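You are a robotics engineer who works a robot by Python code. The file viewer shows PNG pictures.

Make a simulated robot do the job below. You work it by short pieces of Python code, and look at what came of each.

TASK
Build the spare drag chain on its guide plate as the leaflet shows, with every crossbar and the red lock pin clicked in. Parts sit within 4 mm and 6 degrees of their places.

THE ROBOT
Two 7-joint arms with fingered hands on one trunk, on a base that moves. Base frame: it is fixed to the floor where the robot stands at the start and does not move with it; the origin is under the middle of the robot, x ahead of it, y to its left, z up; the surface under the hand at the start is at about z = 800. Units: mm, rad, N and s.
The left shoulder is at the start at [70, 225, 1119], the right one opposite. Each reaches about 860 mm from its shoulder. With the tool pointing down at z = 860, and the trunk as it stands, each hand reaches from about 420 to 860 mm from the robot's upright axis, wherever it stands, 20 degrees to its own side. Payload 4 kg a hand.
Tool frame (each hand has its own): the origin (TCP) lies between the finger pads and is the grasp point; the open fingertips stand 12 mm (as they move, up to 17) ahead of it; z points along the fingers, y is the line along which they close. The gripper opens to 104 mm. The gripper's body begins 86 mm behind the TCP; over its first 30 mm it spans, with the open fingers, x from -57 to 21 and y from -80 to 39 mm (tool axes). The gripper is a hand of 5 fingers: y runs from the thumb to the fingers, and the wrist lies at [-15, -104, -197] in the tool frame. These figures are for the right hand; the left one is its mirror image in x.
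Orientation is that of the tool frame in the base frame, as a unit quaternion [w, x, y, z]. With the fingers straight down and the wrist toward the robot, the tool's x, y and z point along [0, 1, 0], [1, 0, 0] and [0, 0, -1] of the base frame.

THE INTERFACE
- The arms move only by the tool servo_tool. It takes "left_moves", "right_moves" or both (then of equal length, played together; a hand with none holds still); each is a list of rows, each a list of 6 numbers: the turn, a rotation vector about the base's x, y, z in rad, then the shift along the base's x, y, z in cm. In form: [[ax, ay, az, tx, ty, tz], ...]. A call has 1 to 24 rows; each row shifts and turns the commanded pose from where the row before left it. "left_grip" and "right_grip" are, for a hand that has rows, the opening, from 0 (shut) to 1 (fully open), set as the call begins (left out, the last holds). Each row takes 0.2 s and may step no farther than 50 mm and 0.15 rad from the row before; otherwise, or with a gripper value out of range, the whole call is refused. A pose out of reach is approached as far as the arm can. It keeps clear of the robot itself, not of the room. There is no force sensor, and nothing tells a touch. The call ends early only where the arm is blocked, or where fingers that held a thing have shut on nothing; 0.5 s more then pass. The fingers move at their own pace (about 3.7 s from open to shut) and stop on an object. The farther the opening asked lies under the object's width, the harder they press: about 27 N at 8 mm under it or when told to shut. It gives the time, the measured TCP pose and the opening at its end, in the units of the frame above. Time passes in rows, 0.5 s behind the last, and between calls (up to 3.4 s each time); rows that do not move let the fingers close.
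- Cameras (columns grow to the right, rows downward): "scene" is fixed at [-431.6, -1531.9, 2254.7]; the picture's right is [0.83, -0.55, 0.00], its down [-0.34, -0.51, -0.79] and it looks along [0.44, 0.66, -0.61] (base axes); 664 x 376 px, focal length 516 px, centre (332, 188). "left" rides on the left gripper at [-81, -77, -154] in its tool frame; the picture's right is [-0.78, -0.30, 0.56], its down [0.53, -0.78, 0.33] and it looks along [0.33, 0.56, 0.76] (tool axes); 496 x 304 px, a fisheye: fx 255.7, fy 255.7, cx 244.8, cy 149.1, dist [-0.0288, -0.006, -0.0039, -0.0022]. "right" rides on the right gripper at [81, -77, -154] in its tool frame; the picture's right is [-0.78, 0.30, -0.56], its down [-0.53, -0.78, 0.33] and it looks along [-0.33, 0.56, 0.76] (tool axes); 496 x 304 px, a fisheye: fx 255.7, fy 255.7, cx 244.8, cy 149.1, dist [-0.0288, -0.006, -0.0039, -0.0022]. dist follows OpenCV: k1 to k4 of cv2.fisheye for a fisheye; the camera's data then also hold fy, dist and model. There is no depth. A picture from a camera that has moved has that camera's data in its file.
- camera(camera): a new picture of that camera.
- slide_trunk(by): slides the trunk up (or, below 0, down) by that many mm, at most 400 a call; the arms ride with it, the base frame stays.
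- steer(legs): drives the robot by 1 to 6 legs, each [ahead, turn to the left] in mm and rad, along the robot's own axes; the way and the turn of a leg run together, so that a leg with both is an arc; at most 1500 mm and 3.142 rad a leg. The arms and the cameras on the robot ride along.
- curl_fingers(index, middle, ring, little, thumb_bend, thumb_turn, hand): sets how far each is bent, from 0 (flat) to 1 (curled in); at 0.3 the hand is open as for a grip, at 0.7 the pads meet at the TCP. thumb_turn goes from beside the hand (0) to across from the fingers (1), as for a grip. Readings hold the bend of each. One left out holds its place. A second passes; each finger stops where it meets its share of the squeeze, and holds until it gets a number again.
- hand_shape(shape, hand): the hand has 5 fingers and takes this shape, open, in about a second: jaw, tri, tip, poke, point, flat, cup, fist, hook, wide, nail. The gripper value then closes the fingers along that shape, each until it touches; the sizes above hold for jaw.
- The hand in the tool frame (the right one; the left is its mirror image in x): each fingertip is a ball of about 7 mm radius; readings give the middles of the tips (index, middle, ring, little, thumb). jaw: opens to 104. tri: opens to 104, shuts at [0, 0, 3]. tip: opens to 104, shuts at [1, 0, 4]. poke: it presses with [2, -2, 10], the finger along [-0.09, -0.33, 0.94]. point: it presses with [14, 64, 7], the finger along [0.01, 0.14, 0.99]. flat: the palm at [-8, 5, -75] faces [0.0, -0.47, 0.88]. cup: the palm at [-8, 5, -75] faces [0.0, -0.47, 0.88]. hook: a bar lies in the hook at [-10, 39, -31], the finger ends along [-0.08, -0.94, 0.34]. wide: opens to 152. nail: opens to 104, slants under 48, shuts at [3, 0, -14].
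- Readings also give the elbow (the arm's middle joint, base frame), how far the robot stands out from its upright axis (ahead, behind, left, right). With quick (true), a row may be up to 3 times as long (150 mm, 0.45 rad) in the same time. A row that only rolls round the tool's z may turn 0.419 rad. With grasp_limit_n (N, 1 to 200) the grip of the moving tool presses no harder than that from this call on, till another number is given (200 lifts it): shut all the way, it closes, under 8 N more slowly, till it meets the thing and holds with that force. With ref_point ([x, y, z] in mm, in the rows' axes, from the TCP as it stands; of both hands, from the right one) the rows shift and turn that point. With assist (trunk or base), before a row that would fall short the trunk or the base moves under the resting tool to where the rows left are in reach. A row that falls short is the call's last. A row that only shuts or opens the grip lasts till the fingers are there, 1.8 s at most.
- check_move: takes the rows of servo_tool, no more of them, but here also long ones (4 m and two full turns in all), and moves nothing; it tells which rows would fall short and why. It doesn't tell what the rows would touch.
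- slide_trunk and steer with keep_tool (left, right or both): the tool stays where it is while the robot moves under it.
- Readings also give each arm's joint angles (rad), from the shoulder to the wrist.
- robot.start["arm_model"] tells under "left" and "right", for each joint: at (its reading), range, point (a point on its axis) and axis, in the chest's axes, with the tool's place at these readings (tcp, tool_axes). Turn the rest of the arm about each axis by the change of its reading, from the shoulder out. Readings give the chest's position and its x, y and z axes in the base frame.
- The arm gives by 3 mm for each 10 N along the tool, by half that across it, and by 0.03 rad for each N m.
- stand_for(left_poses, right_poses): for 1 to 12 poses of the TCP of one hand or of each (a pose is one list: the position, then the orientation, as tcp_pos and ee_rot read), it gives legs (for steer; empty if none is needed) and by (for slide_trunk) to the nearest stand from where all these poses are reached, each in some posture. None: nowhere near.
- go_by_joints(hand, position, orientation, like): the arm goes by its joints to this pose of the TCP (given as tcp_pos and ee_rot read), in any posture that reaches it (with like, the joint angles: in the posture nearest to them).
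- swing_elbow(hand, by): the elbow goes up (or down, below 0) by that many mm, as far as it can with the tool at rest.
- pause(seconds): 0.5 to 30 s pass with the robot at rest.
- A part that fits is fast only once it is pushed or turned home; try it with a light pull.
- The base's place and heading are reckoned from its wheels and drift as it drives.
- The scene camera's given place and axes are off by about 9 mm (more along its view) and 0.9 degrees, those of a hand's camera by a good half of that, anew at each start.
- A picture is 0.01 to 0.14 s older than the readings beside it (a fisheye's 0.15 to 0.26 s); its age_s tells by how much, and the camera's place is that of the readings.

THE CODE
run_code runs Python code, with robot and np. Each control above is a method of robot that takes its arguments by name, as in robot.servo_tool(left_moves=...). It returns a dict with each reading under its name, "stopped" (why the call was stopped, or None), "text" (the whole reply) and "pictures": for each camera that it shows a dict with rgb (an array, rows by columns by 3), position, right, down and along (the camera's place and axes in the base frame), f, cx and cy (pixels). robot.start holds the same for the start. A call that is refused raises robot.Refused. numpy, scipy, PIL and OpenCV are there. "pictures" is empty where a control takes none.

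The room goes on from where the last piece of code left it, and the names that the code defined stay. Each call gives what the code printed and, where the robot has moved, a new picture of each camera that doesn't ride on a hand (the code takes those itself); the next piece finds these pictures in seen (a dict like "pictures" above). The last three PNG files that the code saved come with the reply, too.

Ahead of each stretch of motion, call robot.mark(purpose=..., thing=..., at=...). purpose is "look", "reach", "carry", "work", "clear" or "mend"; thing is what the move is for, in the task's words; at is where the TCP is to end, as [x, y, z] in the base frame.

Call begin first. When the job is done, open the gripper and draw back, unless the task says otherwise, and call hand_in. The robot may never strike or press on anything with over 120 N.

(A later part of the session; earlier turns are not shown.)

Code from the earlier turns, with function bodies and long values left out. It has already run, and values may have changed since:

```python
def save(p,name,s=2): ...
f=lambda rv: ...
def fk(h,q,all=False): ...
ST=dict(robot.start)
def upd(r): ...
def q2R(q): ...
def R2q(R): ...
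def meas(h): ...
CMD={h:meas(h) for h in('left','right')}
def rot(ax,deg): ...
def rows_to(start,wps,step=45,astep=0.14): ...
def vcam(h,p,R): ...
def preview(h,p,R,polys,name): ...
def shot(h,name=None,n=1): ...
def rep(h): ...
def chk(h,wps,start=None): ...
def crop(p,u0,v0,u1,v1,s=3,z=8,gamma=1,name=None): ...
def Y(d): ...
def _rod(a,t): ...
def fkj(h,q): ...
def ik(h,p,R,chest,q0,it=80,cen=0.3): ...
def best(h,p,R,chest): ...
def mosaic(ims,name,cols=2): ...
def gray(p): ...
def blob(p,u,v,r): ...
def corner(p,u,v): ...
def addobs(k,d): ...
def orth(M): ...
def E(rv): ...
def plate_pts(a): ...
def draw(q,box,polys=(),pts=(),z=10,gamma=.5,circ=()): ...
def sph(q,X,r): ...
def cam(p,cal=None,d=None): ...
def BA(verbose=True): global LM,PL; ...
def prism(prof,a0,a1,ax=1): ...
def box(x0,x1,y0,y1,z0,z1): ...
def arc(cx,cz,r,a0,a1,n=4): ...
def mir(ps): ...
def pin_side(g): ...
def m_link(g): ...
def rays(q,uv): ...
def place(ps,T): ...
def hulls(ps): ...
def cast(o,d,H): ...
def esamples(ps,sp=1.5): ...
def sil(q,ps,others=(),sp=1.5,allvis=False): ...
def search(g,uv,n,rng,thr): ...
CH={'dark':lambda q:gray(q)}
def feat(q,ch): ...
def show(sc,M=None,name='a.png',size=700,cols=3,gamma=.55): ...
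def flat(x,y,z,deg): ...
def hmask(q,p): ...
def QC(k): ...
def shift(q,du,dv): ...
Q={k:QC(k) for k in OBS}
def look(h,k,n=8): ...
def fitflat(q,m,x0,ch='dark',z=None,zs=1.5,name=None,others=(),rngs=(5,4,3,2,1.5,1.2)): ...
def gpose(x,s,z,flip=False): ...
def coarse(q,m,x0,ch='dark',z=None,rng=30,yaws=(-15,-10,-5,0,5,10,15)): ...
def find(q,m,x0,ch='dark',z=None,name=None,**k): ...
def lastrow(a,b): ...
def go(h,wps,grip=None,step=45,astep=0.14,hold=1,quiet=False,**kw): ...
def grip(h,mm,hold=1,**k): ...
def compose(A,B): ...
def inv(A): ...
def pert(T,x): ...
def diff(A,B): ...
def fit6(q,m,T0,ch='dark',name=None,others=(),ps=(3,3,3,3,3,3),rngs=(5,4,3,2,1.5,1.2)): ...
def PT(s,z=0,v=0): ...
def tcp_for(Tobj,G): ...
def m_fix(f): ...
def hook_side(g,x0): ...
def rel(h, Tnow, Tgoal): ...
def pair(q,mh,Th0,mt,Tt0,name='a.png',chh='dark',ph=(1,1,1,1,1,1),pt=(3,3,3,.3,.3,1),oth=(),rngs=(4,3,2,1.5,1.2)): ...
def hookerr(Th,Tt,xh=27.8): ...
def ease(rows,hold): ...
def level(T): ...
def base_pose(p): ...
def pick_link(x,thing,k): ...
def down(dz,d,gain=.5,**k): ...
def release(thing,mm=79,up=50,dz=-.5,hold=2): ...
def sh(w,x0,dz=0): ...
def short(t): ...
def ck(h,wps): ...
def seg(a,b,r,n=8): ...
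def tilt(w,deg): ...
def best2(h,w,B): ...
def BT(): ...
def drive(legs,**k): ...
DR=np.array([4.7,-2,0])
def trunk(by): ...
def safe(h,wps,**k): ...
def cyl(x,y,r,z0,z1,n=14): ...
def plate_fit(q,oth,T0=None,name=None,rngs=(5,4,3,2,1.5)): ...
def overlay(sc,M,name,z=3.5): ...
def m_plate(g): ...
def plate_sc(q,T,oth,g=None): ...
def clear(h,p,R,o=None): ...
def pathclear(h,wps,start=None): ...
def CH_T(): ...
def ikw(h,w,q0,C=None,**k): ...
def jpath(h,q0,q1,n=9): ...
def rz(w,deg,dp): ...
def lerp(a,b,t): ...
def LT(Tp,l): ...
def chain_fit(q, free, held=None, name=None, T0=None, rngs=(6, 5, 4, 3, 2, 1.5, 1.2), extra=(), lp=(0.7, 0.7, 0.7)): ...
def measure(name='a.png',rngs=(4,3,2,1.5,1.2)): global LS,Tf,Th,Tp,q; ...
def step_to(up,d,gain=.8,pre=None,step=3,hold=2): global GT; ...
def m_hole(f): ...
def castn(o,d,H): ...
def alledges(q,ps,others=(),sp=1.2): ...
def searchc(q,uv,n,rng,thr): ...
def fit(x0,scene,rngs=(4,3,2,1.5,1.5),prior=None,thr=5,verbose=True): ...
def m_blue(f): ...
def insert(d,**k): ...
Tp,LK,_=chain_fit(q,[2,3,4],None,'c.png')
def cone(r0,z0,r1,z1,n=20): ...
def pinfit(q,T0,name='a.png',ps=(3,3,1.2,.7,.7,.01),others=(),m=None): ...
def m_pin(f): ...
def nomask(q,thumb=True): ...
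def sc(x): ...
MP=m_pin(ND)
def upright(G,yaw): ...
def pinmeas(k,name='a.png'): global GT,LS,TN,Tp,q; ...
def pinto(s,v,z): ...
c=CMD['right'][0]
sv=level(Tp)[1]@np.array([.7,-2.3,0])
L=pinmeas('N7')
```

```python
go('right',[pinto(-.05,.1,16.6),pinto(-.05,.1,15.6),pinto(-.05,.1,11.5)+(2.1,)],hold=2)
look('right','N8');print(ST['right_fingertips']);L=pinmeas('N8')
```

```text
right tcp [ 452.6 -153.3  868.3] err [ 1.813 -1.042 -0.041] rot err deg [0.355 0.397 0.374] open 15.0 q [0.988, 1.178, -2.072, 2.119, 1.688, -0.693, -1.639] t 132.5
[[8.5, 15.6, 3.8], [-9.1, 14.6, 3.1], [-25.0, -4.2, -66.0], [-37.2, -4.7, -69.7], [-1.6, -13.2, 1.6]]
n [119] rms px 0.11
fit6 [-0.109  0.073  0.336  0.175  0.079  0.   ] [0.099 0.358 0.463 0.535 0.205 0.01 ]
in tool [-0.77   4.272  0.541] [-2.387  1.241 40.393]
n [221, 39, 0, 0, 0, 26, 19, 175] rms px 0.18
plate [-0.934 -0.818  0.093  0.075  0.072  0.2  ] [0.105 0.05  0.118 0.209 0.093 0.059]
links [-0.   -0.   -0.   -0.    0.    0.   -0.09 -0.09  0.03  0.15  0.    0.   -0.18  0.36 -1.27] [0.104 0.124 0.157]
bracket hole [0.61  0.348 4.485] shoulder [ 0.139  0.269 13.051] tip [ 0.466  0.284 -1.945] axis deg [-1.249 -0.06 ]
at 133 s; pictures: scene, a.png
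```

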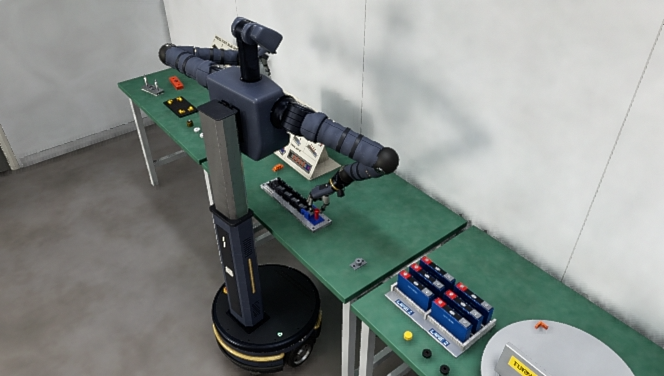

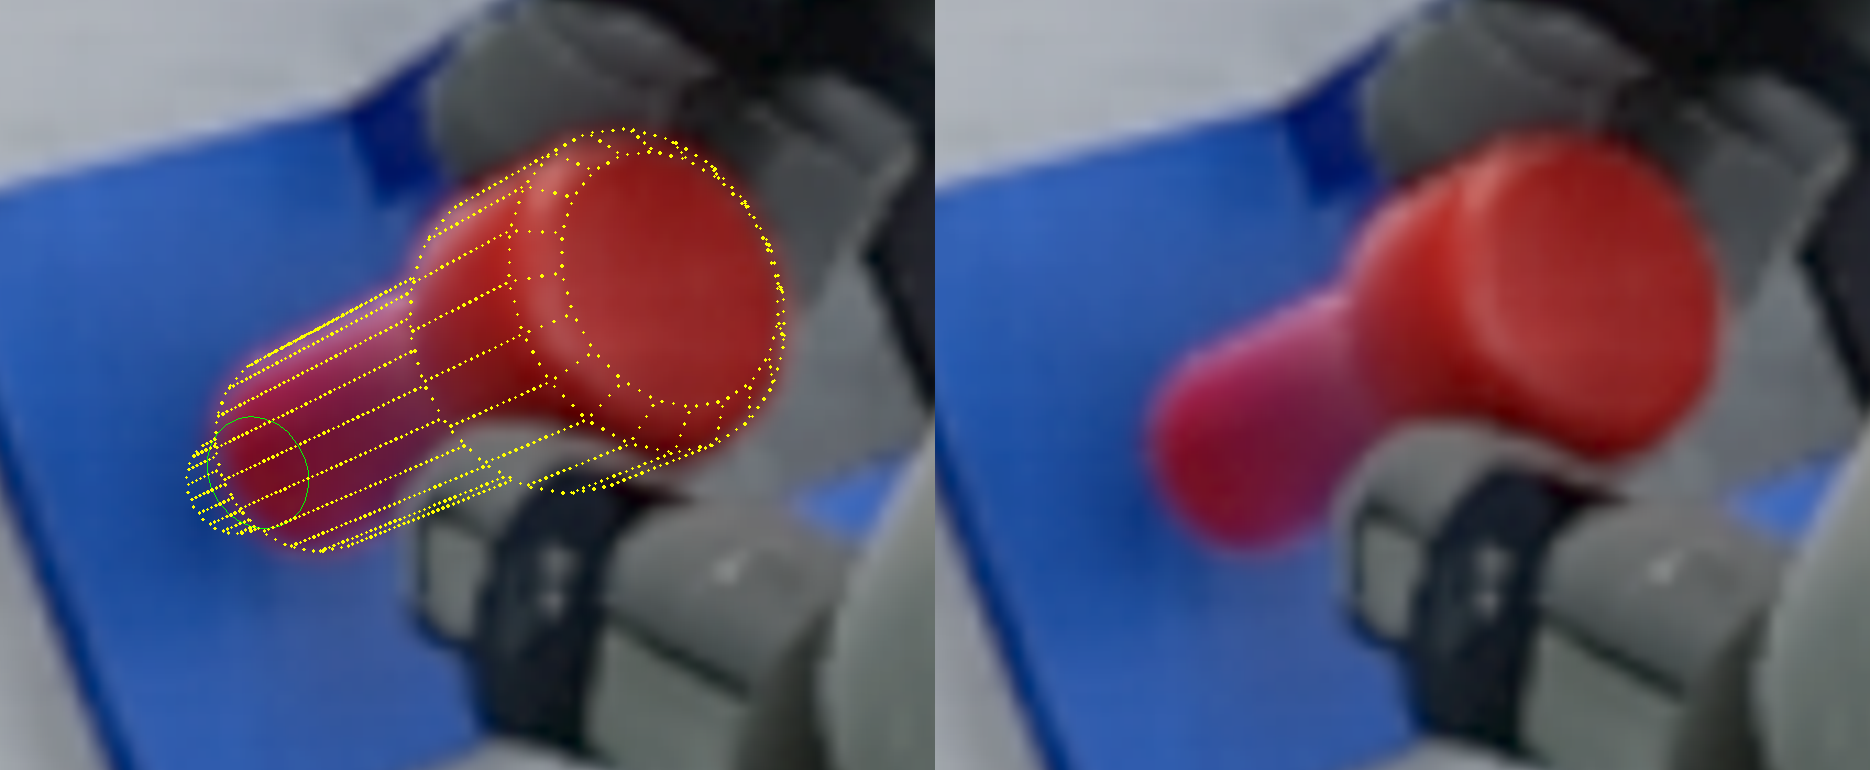

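```python
robot.mark(purpose='work',thing='red lock pin',at=(CMD['right'][0]+[0,0,-8]).tolist())
go('right',[(CMD['right'][0]+[0,0,-8.5],None,3)],hold=2)
look('right','N9');print(ST['right_fingertips']);L=pinmeas('N9')
```

```text
right tcp [ 453.3 -151.9  862.6] err [2.513 0.358 2.759] rot err deg [0.348 0.398 0.222] open 15.1 q [0.976, 1.166, -2.07, 2.101, 1.691, -0.682, -1.648] t 133.6
[[8.5, 15.6, 3.8], [-8.9, 15.4, 2.6], [-25.0, -4.2, -66.0], [-37.2, -4.7, -69.7], [-2.6, -12.4, 2.3]]
n [121] rms px 0.12
fit6 [ 0.096 -0.314  0.363 -1.158  0.115  0.   ] [0.106 0.398 0.455 0.597 0.217 0.01 ]
in tool [-1.23   4.524  0.185] [-2.218  0.98  40.015]
n [211, 39, 0, 0, 0, 17, 21, 169] rms px 0.17
plate [-1.636 -1.183 -2.322  0.011 -0.109  0.015] [0.108 0.05  0.117 0.211 0.113 0.061]
links [ 0.   -0.    0.    0.    0.    0.   -0.03 -0.09  0.04  0.07  0.   -0.01 -0.12  0.44 -1.07] [0.108 0.125 0.155]
bracket hole [0.666 0.338 4.485] shoulder [0.822 0.359 7.882] tip [ 0.798  0.421 -7.118] axis deg [ 0.093 -0.237]
at 134 s; pictures: scene, a.png
```

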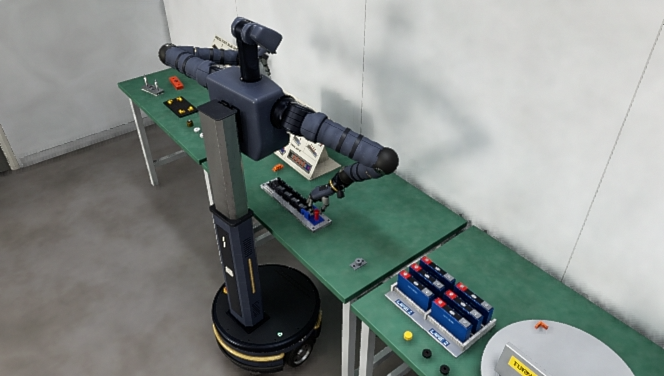

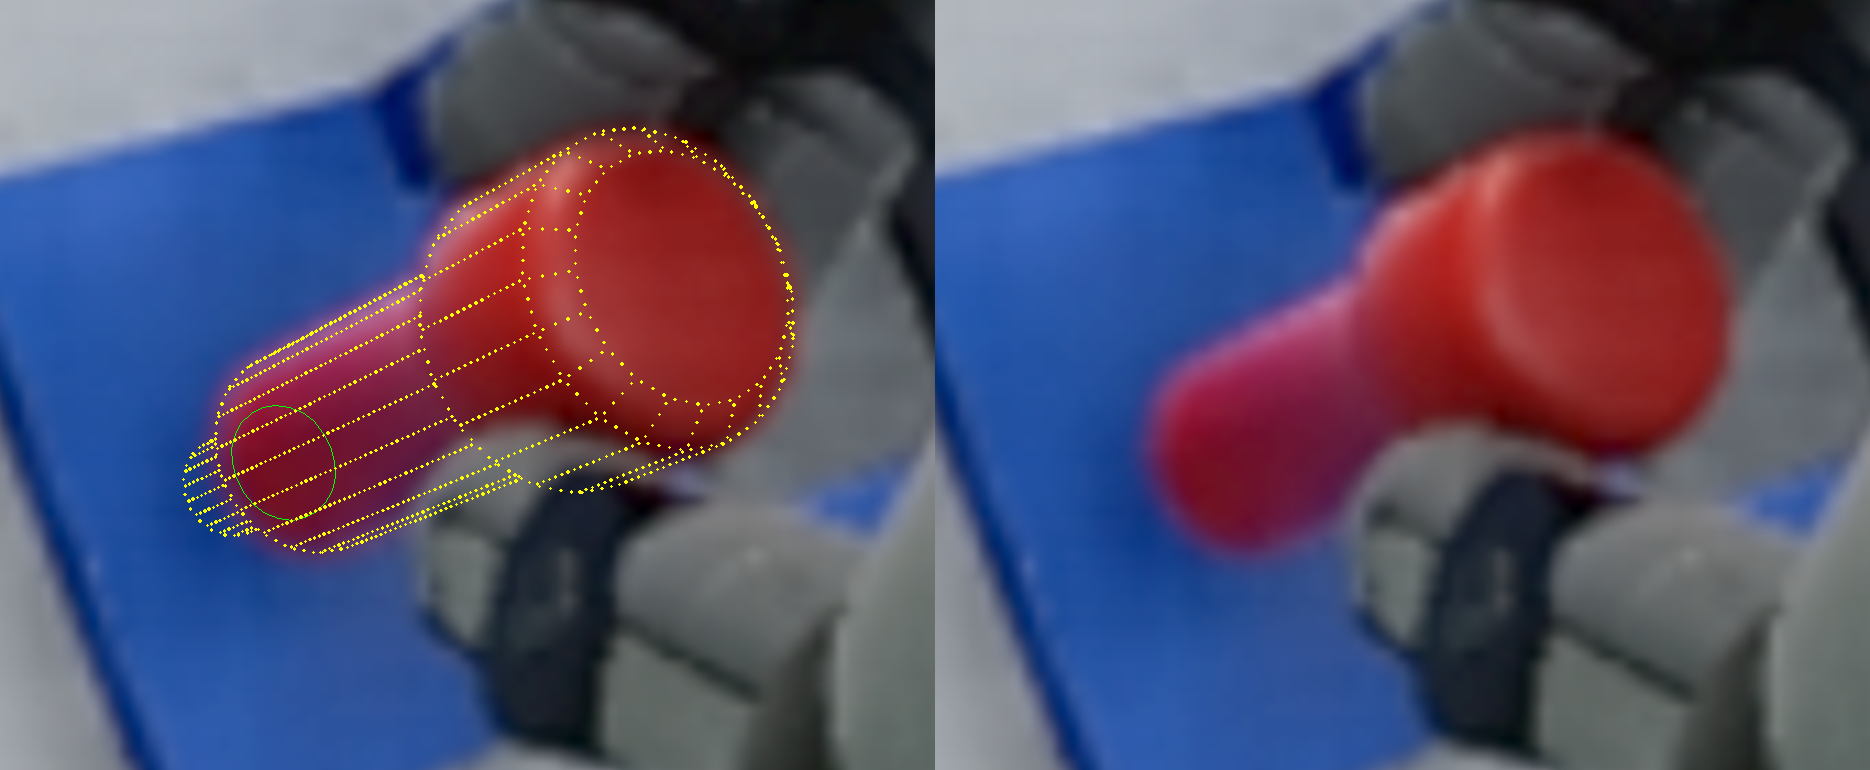

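```python
go('right',[(CMD['right'][0]+[0,0,-7.5],None,2.5)],hold=2)
look('right','N10');print(ST['right_fingertips']);L=pinmeas('N10')
```

```text
right tcp [ 452.2 -151.6  859.1] err [1.413 0.658 6.759] rot err deg [0.351 0.394 0.326] open 15.9 q [0.965, 1.159, -2.066, 2.087, 1.698, -0.677, -1.658] t 134.7
[[8.5, 15.6, 3.8], [-8.9, 15.4, 2.6], [-25.0, -4.2, -66.0], [-37.2, -4.7, -69.7], [-2.0, -12.4, 1.2]]
n [128] rms px 0.12
fit6 [ 0.443 -0.127  0.335 -1.011 -0.873  0.   ] [0.115 0.416 0.449 0.624 0.216 0.01 ]
in tool [-1.516  5.077 -0.098] [-2.431  0.609 39.641]
n [206, 39, 0, 0, 0, 13, 21, 164] rms px 0.17
plate [-1.881 -1.513 -4.676 -0.094 -0.132  0.151] [0.102 0.049 0.113 0.2   0.118 0.065]
links [ 0.    0.    0.   -0.    0.    0.   -0.01 -0.08  0.03  0.03  0.   -0.01 -0.11  0.57 -0.96] [0.106 0.126 0.163]
bracket hole [0.673 0.397 4.485] shoulder [1.011 0.451 3.868] tip [  0.717   0.311 -11.128] axis deg [1.123 0.534]
at 135 s; pictures: scene, a.png
```

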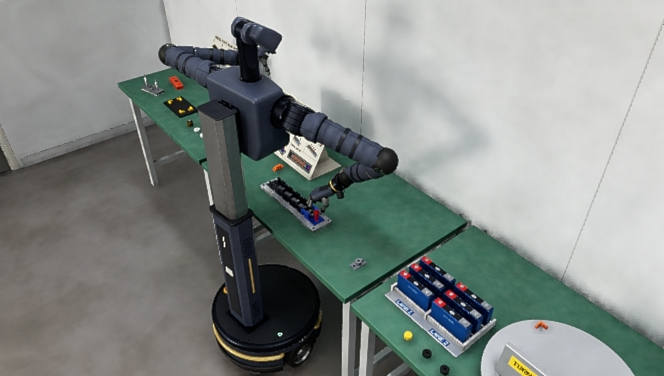

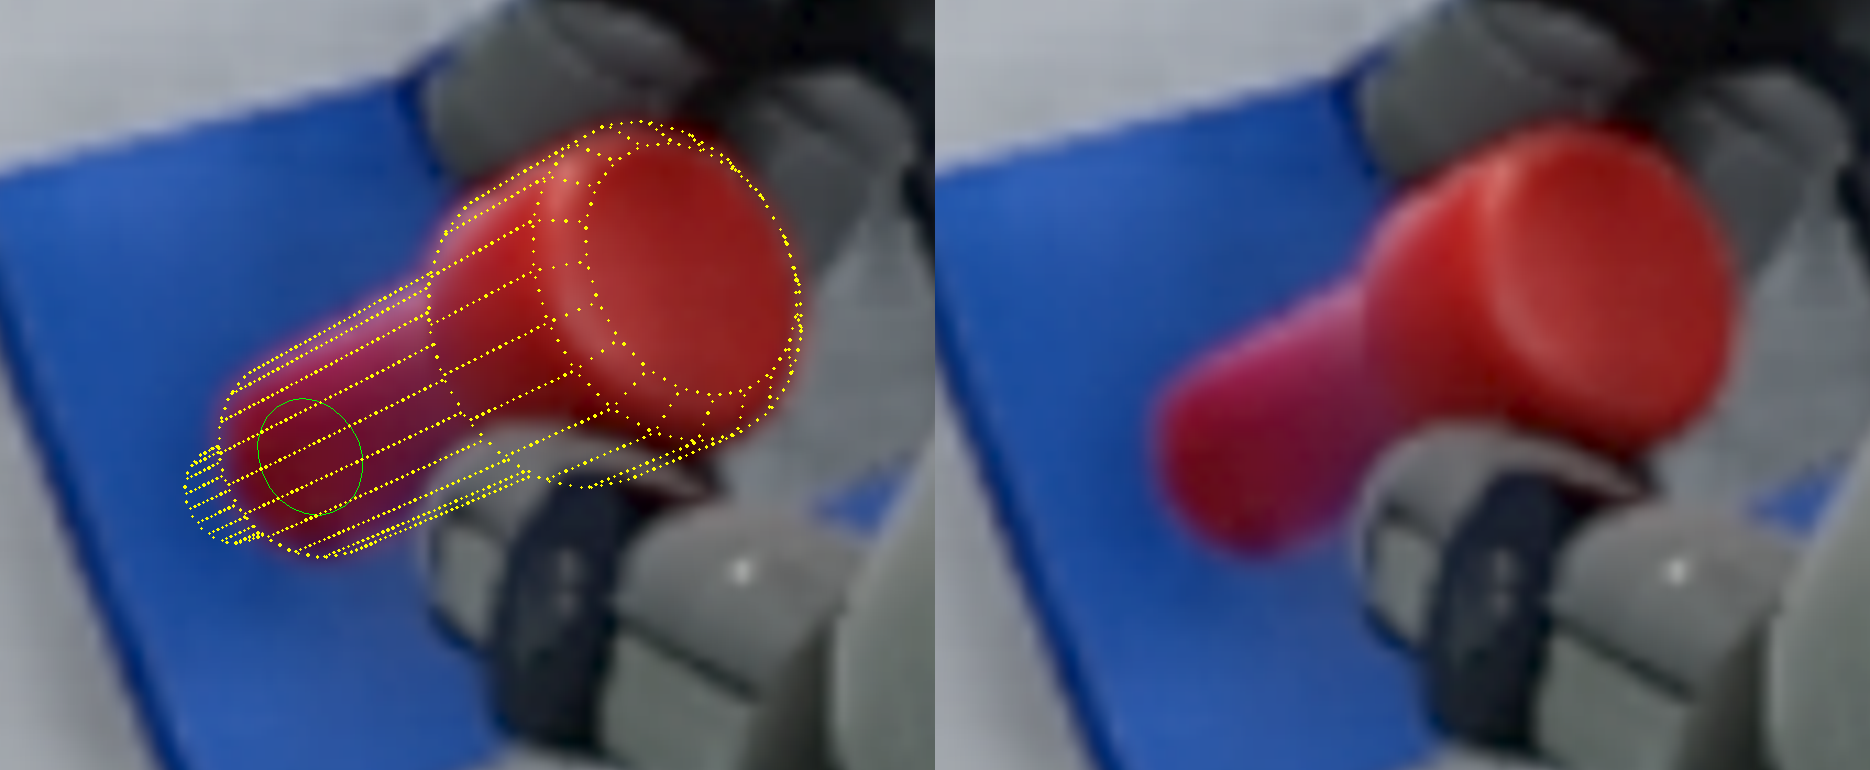

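```python
go('right',[(CMD['right'][0]+[0,0,9.3],None,4)],hold=2)
look('right','N11');print(ST['right_fingertips']);L=pinmeas('N11')
```

```text
right tcp [ 453.1 -151.7  861.1] err [ 2.313  0.558 -0.541] rot err deg [0.247 0.346 0.33 ] open 14.9 q [0.967, 1.164, -2.065, 2.096, 1.689, -0.681, -1.649] t 135.8
[[8.5, 15.6, 3.8], [-8.9, 15.4, 2.6], [-25.0, -4.2, -66.0], [-37.2, -4.7, -69.7], [-1.8, -12.3, 2.3]]
n [119] rms px 0.09
fit6 [-0.593 -0.198  0.033  1.965  0.577  0.   ] [0.112 0.422 0.449 0.602 0.213 0.01 ]
in tool [-0.268  4.11  -0.186] [-1.873  0.89  39.652]
n [204, 39, 0, 0, 0, 15, 21, 166] rms px 0.17
plate [-1.051 -1.051  1.645 -0.035 -0.219  0.087] [0.105 0.049 0.115 0.203 0.114 0.063]
links [-0.    0.   -0.    0.    0.   -0.   -0.01 -0.11  0.05  0.03  0.   -0.01 -0.13  0.52 -0.96] [0.106 0.127 0.16 ]
bracket hole [0.655 0.353 4.485] shoulder [-0.062  0.4    5.416] tip [ 0.127  0.394 -9.582] axis deg [-0.721  0.022]
at 136 s; pictures: scene, a.png
```

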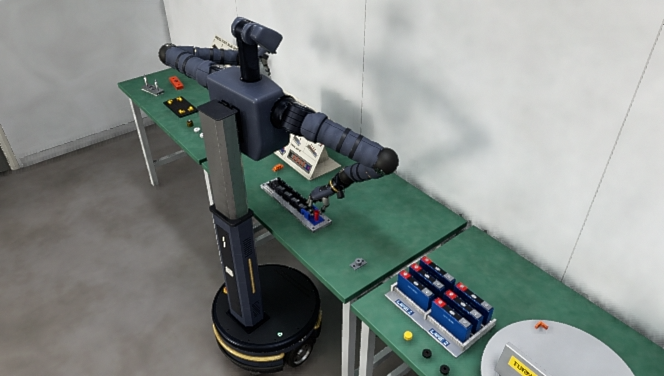

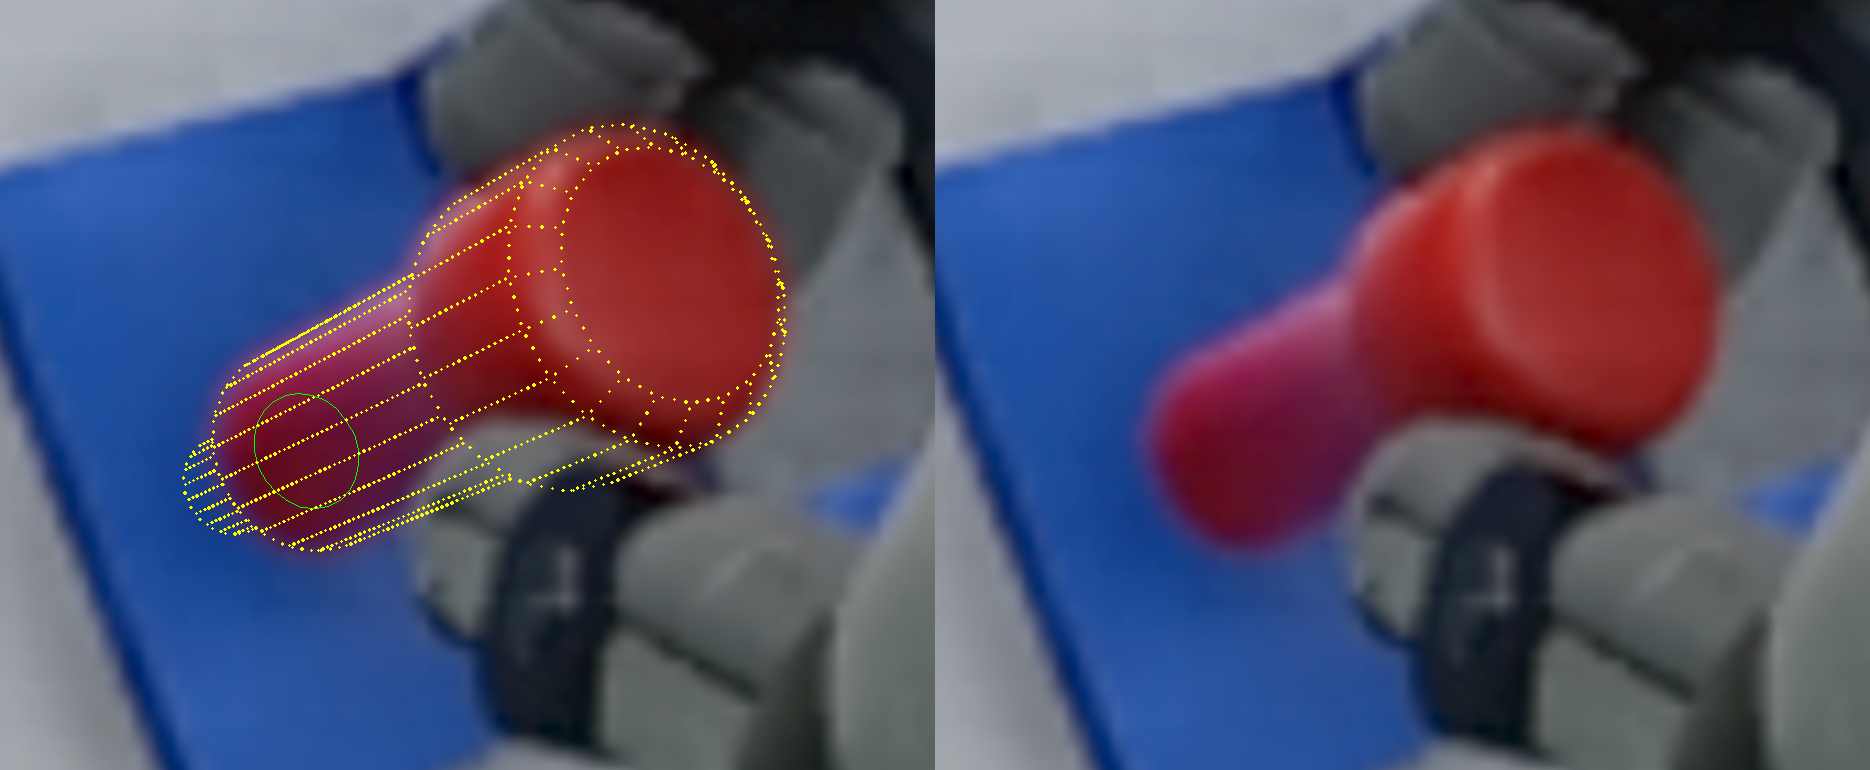

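```python
go('right',[(CMD['right'][0]+[0,0,2.5],None,4)],hold=2)
look('right','N12');print(ST['right_fingertips']);L=pinmeas('N12')
```

```text
right tcp [ 452.6 -152.9  861.8] err [ 1.813 -0.642 -2.341] rot err deg [0.247 0.346 0.33 ] open 14.8 q [0.969, 1.168, -2.065, 2.098, 1.689, -0.684, -1.651] t 136.5
[[8.5, 15.6, 3.8], [-8.9, 15.4, 2.6], [-25.0, -4.2, -66.0], [-37.2, -4.7, -69.7], [-1.8, -12.3, 2.3]]
n [117] rms px 0.10
fit6 [ 0.012  0.62  -0.073  1.38   0.154  0.   ] [0.113 0.406 0.46  0.571 0.212 0.01 ]
in tool [-0.113  3.778 -0.121] [-2.324  1.314 39.742]
n [205, 39, 0, 0, 0, 14, 22, 162] rms px 0.16
plate [-0.292 -0.91   3.311 -0.147 -0.212  0.086] [0.106 0.049 0.114 0.203 0.111 0.063]
links [ 0.   -0.   -0.   -0.   -0.   -0.   -0.01 -0.1   0.04  0.05  0.   -0.01 -0.25  0.51 -0.94] [0.107 0.126 0.159]
bracket hole [0.536 0.334 4.485] shoulder [-0.431  0.355  5.83 ] tip [ 0.12  0.42 -9.16] axis deg [-2.106 -0.248]
at 137 s; pictures: scene, a.png
```

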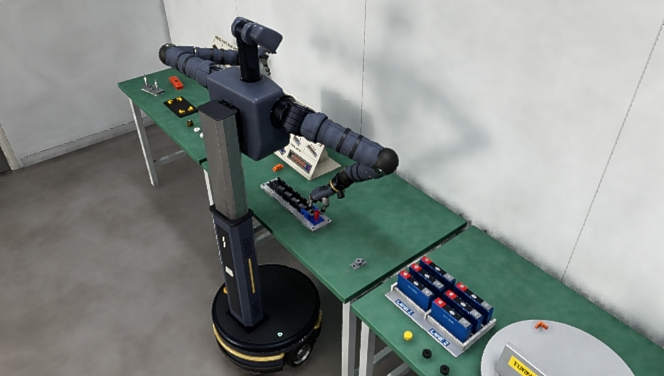

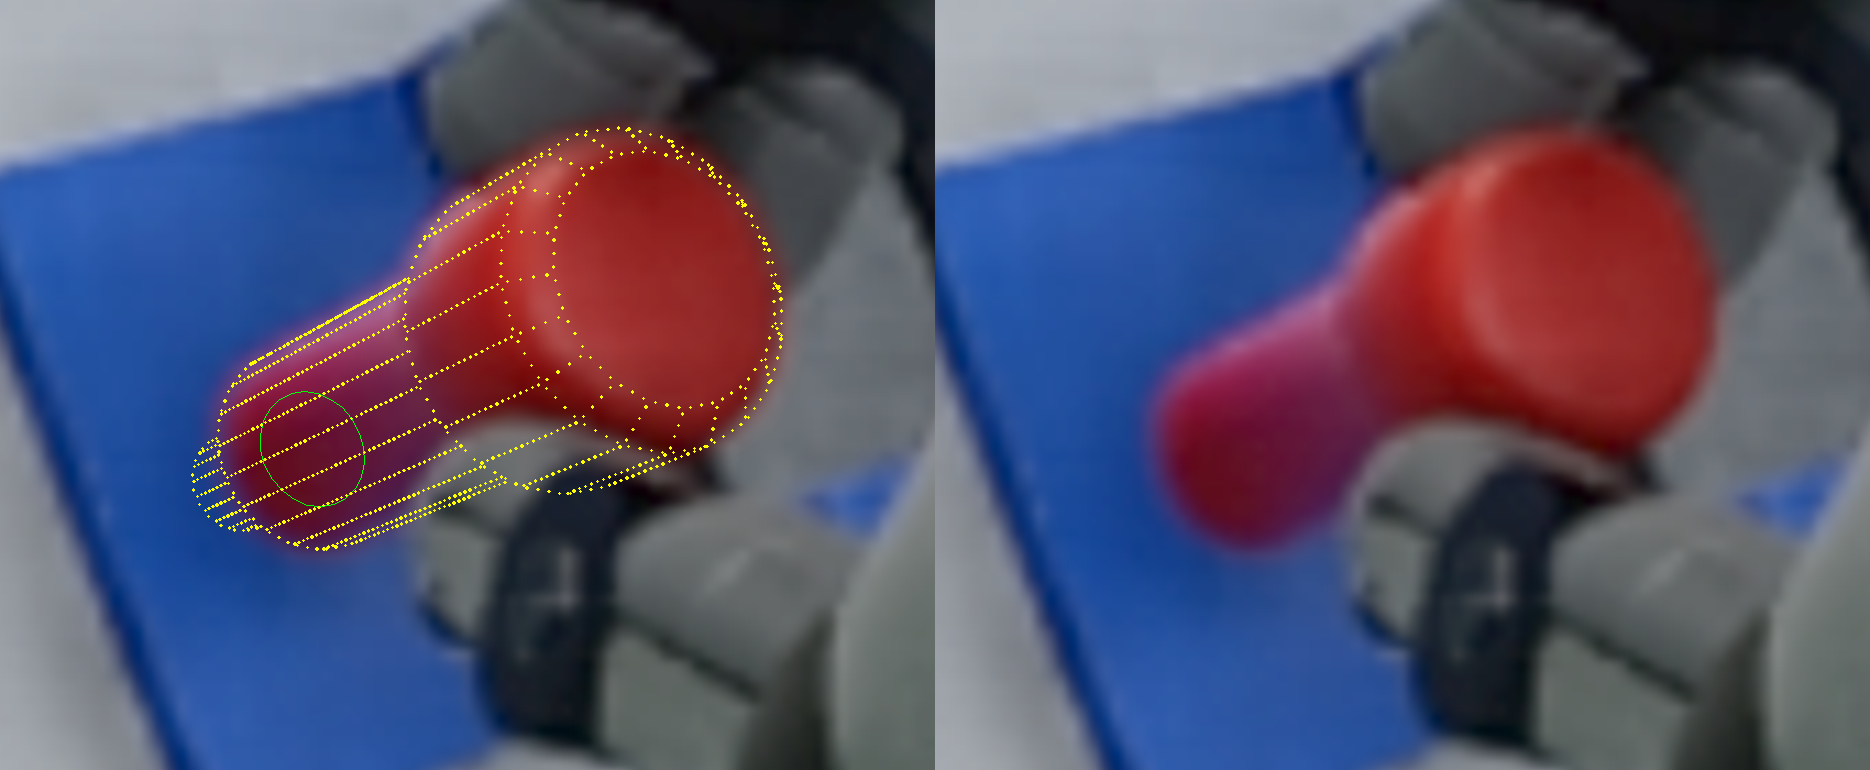

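```python
go('right',[(CMD['right'][0]+[0,0,-5.5],None,6)],hold=0)
release('red lock pin',mm=40,up=42,hold=2,dz=0)
q=look('right','P6');save(q,'c.png',3)
TN=pinfit(nomask(q),pert(level(Tp),[0,0,3,0,0,0]),None,ps=(2,2,2,2,2,.01));Tp,LS,_=chain_fit(q,[3,4],None,None,extra=[(MP,(np.array([0,0,4.5]),np.eye(3)))],lp=(.5,.5,.5));print(diff(Tp,TN),LS);LK=LS
mosaic([crop(Q['D4'],110,115,220,215,z=18,gamma=.7),crop(Q['D4'],400,380,560,530,z=12,gamma=.7),crop(Q['P1'],255,85,415,235,z=12,gamma=.7),crop(Q['P2'],785,155,900,270,z=16,gamma=.7),crop(Q['D5'],1125,275,1235,375,z=18,gamma=.7),crop(Q['L1'],1280,195,1390,295,z=18,gamma=.7),crop(Q['P2'],860,20,950,105,z=20,gamma=.7),crop(Q['P3'],70,0,220,130,z=13,gamma=.7),crop(Q['R3c'],940,40,1035,125,z=20,gamma=.7)],'a.png',3)
```

```text
right tcp [ 452.8 -152.1  860.7] err [2.013 0.158 2.059] rot err deg [0.199 0.45  0.334] open 14.8 q [0.998, 1.157, -2.101, 2.094, 1.705, -0.668, -1.658] t 137.0
right tcp [ 452.9 -153.4  899.6] err [ 2.113 -1.142 -1.041] rot err deg [0.247 0.346 0.33 ] open 40.3 q [1.059, 1.246, -2.075, 2.217, 1.676, -0.747, -1.587] t 139.9
n [118] rms px 0.12
fit6 [-0.468 -0.131  1.459 -0.051 -1.36   0.   ] [0.551 0.123 0.991 0.203 0.587 0.01 ]
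n [234, 39, 0, 0, 4, 56, 60, 279] rms px 0.18
plate [-0.425 -1.23   1.451  0.165  0.184  0.173] [0.112 0.042 0.138 0.184 0.084 0.052]
links [-0.   -0.   -0.   -0.   -0.02  0.   -0.06 -0.07 -0.01  0.52  0.29 -0.06 -0.21  0.55 -0.8 ] [0.114 0.109 0.138]
[-0.354  0.207  6.317 -0.217 -1.543 -0.086] [array([251.867,   0.241,  -0.013]), array([196.574,   0.442,  -0.02 ]), array([141.26 ,  -0.173,   0.23 ]), array([85.728, -0.632,  0.431]), array([30.496,  0.145, -0.309])]
at 140 s; pictures: scene, c.png, a.png
```

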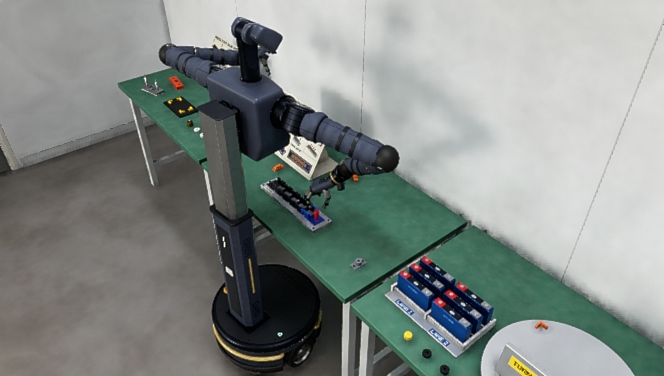

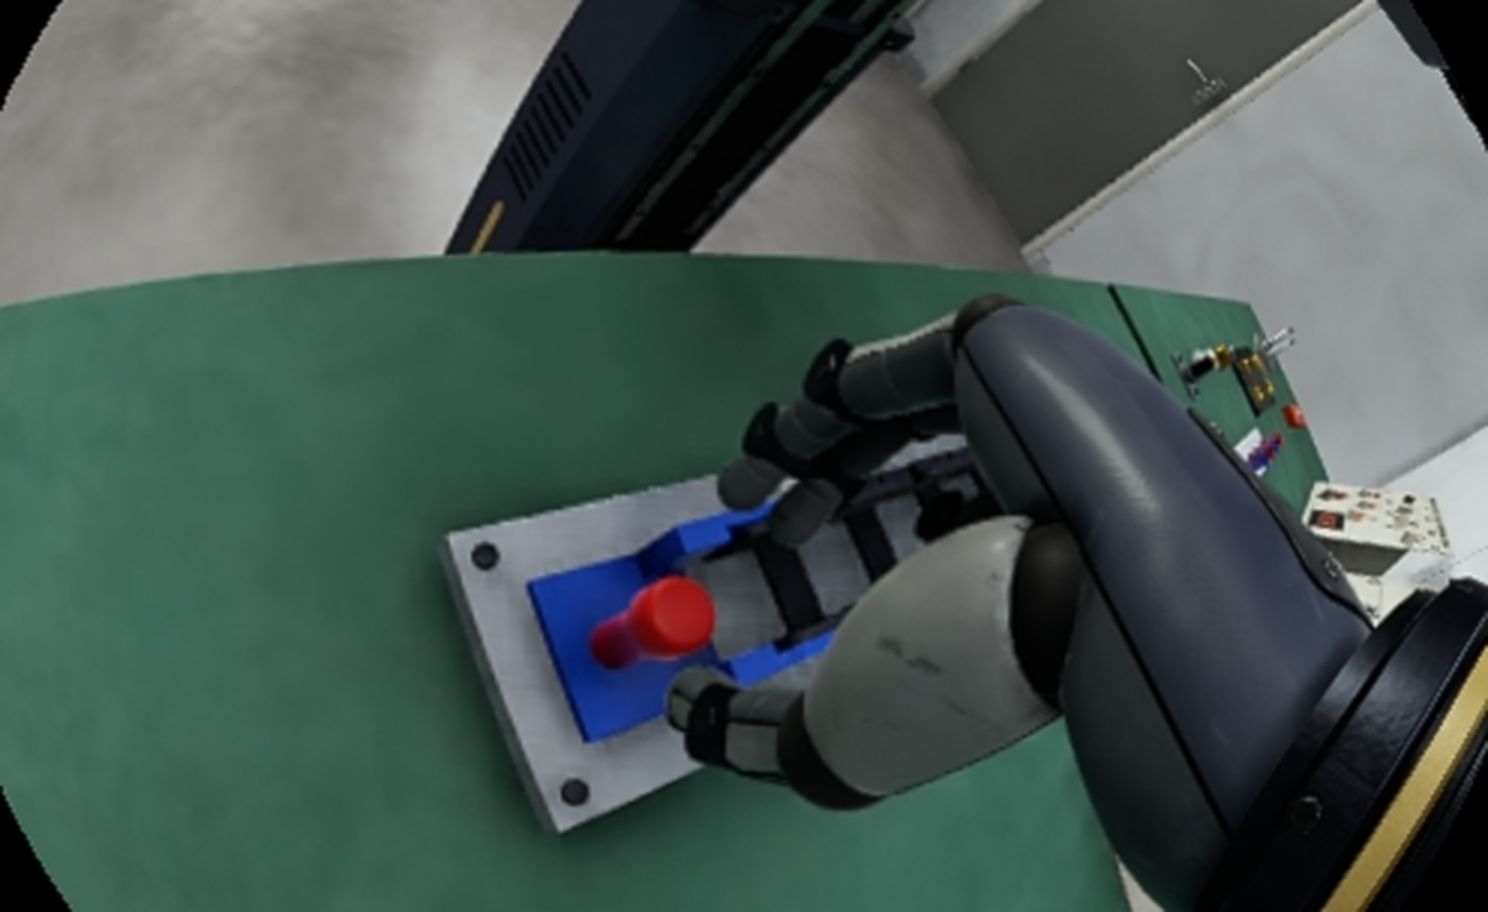

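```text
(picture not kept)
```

```python
XD=dict(l=27.5,w=9,z0=7,z1=12,hl=15,hw=6.5,hz=23,t0=13.5,t1=17.5,tw=8)
def m_bar(f):return [box(-f['l'],f['l'],-f['w'],f['w'],f['z0'],f['z1']),box(-f['hl'],f['hl'],-f['hw'],f['hw'],f['z1'],f['hz']),box(f['t0'],f['t1'],-f['tw'],f['tw'],0,f['z0']),box(-f['t1'],-f['t0'],-f['tw'],f['tw'],0,f['z0'])]
MX=m_bar(XD);CH['or']=lambda q:np.asarray(q['rgb']).astype(np.float32)@np.array([-.6,.1,.4],np.float32)
import io,contextlib
old={'L0','L1','R0b','R1','R2','R3c','R6','P1','P2','A3'}
B0=[[511,289,6],[687,48,45],[773,22,55],[898,56,105]];VW=[]
for i,ks in enumerate([['L1','P1','P2','D4','D5'],['L1','P1','P2','P3','D4','R2'],['L1','P2','P3','R2','L0'],['P2','R1','L0']]):
    for k in ks:
        with contextlib.redirect_stdout(io.StringIO()):y=find(Q[k],MX,np.array(B0[i])+(0 if k in old else DR),'or',rng=8,z=802.5)
        print(i,k,y);VW.append((i,k,y))
b0=np.array(list(XD.values()),float);nx=len(b0)
def sc(x):
    m=m_bar(dict(zip(XD,x)));return [(Q[k],place(m,flat(*(y+x[nx+4*j:nx+4*j+4])[[0,1,3,2]])),[],c) for c in('all','or') for j,(i,k,y) in enumerate(VW)]
zs=np.array([v[2][3] for v in VW])
x,sd,M=fit(np.r_[b0,np.zeros(4*len(VW))],sc,rngs=(2,1.5,1.2),prior=lambda x:np.r_[(x[:nx]-b0)/2,(x[nx+3::4]+zs-802.7)/1.5],verbose=False);print(dict(zip(XD,x.round(2).tolist())),sd[:nx]);xX=x
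sel=[0,1,3,4,7,8,9,13,16];show([sc(x)[j] for j in sel],[M[j] for j in sel],size=600)
for j,(i,k,y) in enumerate(VW):print(i,k,y+x[nx+4*j:nx+4*j+4])
```

```text
0 L1 [506.39  287.94    6.726 802.339]
0 P1 [507.717 284.593   7.623 799.866]
0 P2 [507.498 283.509   7.345 798.128]
0 D4 [512.627 280.575   5.468 799.652]
0 D5 [502.772 282.39    6.847 802.176]
1 L1 [684.418  47.695  48.037 802.391]
1 P1 [687.69   42.715  37.585 801.168]
1 P2 [686.179  42.907  50.295 800.712]
1 P3 [689.868  40.501  50.217 799.918]
1 D4 [691.301  43.628  48.101 797.494]
1 R2 [687.89   43.893  47.858 802.492]
2 L1 [766.444  22.473  58.608 802.854]
2 P2 [770.615  16.271  58.902 800.303]
2 P3 [769.543  13.633  59.133 801.564]
2 R2 [771.91   18.967  59.03  800.843]
2 L0 [771.519  17.158  58.178 801.035]
3 P2 [899.249  49.948 105.003 799.607]
3 R1 [899.435  52.256 102.506 800.534]
3 L0 [898.512  51.311 105.604 802.685]
{'l': 27.7, 'w': 9.04, 'z0': 4.3, 'z1': 8.09, 'hl': 15.85, 'hw': 7.06, 'hz': 17.72, 't0': 12.66, 't1': 19.71, 'tw': 6.67} [0.061 0.045 0.308 0.292 0.053 0.035 0.282 0.302 0.376 0.284]
0 L1 [506.985 288.245   6.804 803.19 ]
0 P1 [507.418 284.394   7.228 803.668]
0 P2 [506.854 282.99    6.948 802.514]
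0 D4 [510.176 286.802   5.691 800.365]
0 D5 [502.459 284.104   8.02  805.606]
1 L1 [685.704  46.847  48.072 804.269]
1 P1 [691.925  41.528  47.368 802.78 ]
1 P2 [692.77   41.063  48.239 801.039]
1 P3 [695.019  39.697  47.237 801.127]
1 D4 [691.102  45.015  48.126 799.088]
1 R2 [687.787  44.225  47.501 804.108]
2 L1 [769.116  20.741  58.208 803.882]
2 P2 [776.534  14.895  59.475 801.578]
2 P3 [777.522  12.646  59.428 802.08 ]
2 R2 [773.317  20.092  60.012 802.202]
2 L0 [773.17   17.577  58.469 801.954]
3 P2 [904.146  50.127 102.891 802.006]
3 R1 [901.776  54.045 102.827 802.379]
3 L0 [900.372  51.697 105.431 804.348]
at 140 s; pictures: a.png
```

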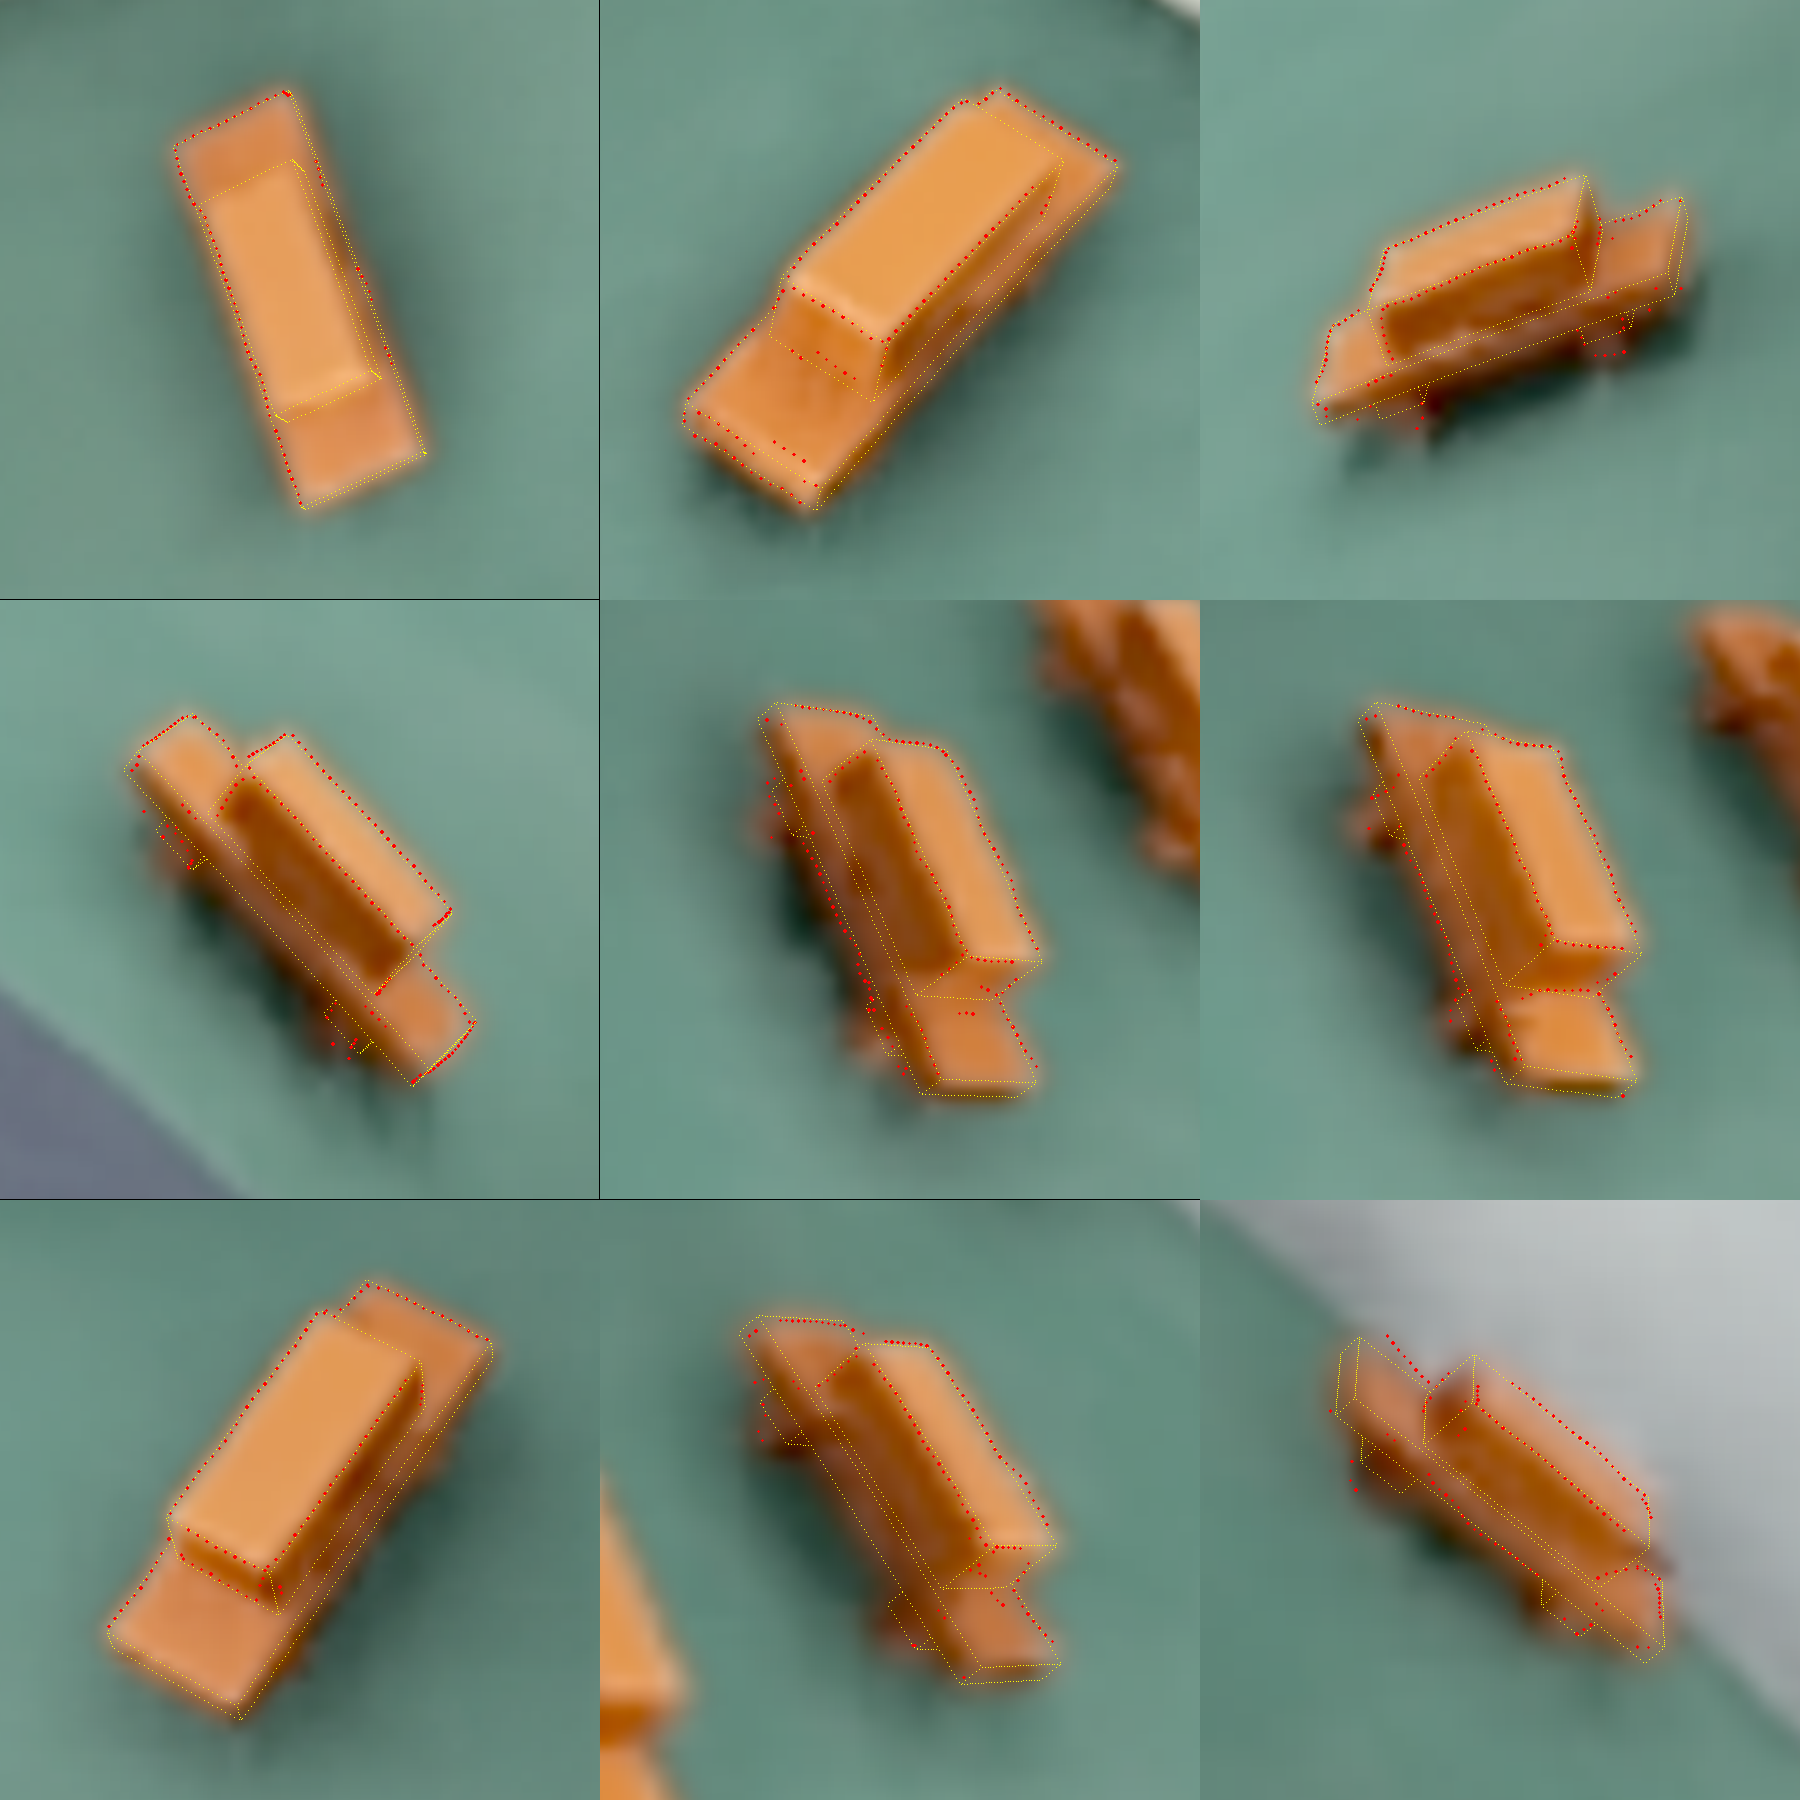

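```python
XD.update(l=27.65,w=9.03,z0=5.5,z1=10,hl=15.85,hw=7.05,hz=19.7,t0=13.5,t1=17.5,tw=8.5);MX=m_bar(XD)
BX={1:np.array([509,285,186.5]),2:np.array([691,44,228.]),3:np.array([777,18,239.]),4:np.array([906,52,104.])}
ZT=801.5
g=gpose(BX[2],0,19)
path=[(CMD['right'][0]+[30,15,2],None),(g[0]+[-20,-16,45],g[1]),(g[0]+[0,0,25],g[1])];print(pathclear('right',path+[g]),ck('right',path+[g]))
robot.mark(purpose='reach',thing='first crossbar',at=g[0].tolist())
safe('right',path,hold=3,grip=36/104)
def barfind(q,x,name='a.png'):
    y=coarse(q,MX,x,'or',rng=25,yaws=(-8,-4,0,4,8));y=fitflat(q,MX,y,'or',rngs=(4,3,2));return fitflat(q,MX,y,'all',z=y[3],rngs=(2,1.5,1.2),name=name)
q=look('right','X1');save(q,'b.png',3);BX[2]=barfind(q,BX[2])
```

```text
[ 28. 143.] every row is in reach
right tcp [693.   43.5 844.9] err [ 2.  -0.5 -0.6] rot err deg [-0.128  0.57   0.158] open 34.4 q [1.11, 0.447, -1.815, 1.269, 2.033, -0.976, -1.677] t 142.6
n [88] rms px 0.19
flat [689.9    46.186 227.921 800.925] [0.095 0.344 0.258 0.587]
n [167] rms px 0.19
flat [689.738  46.808 228.086 800.004] [0.127 0.501 0.252 0.793]
at 143 s; pictures: scene, b.png, a.png
```

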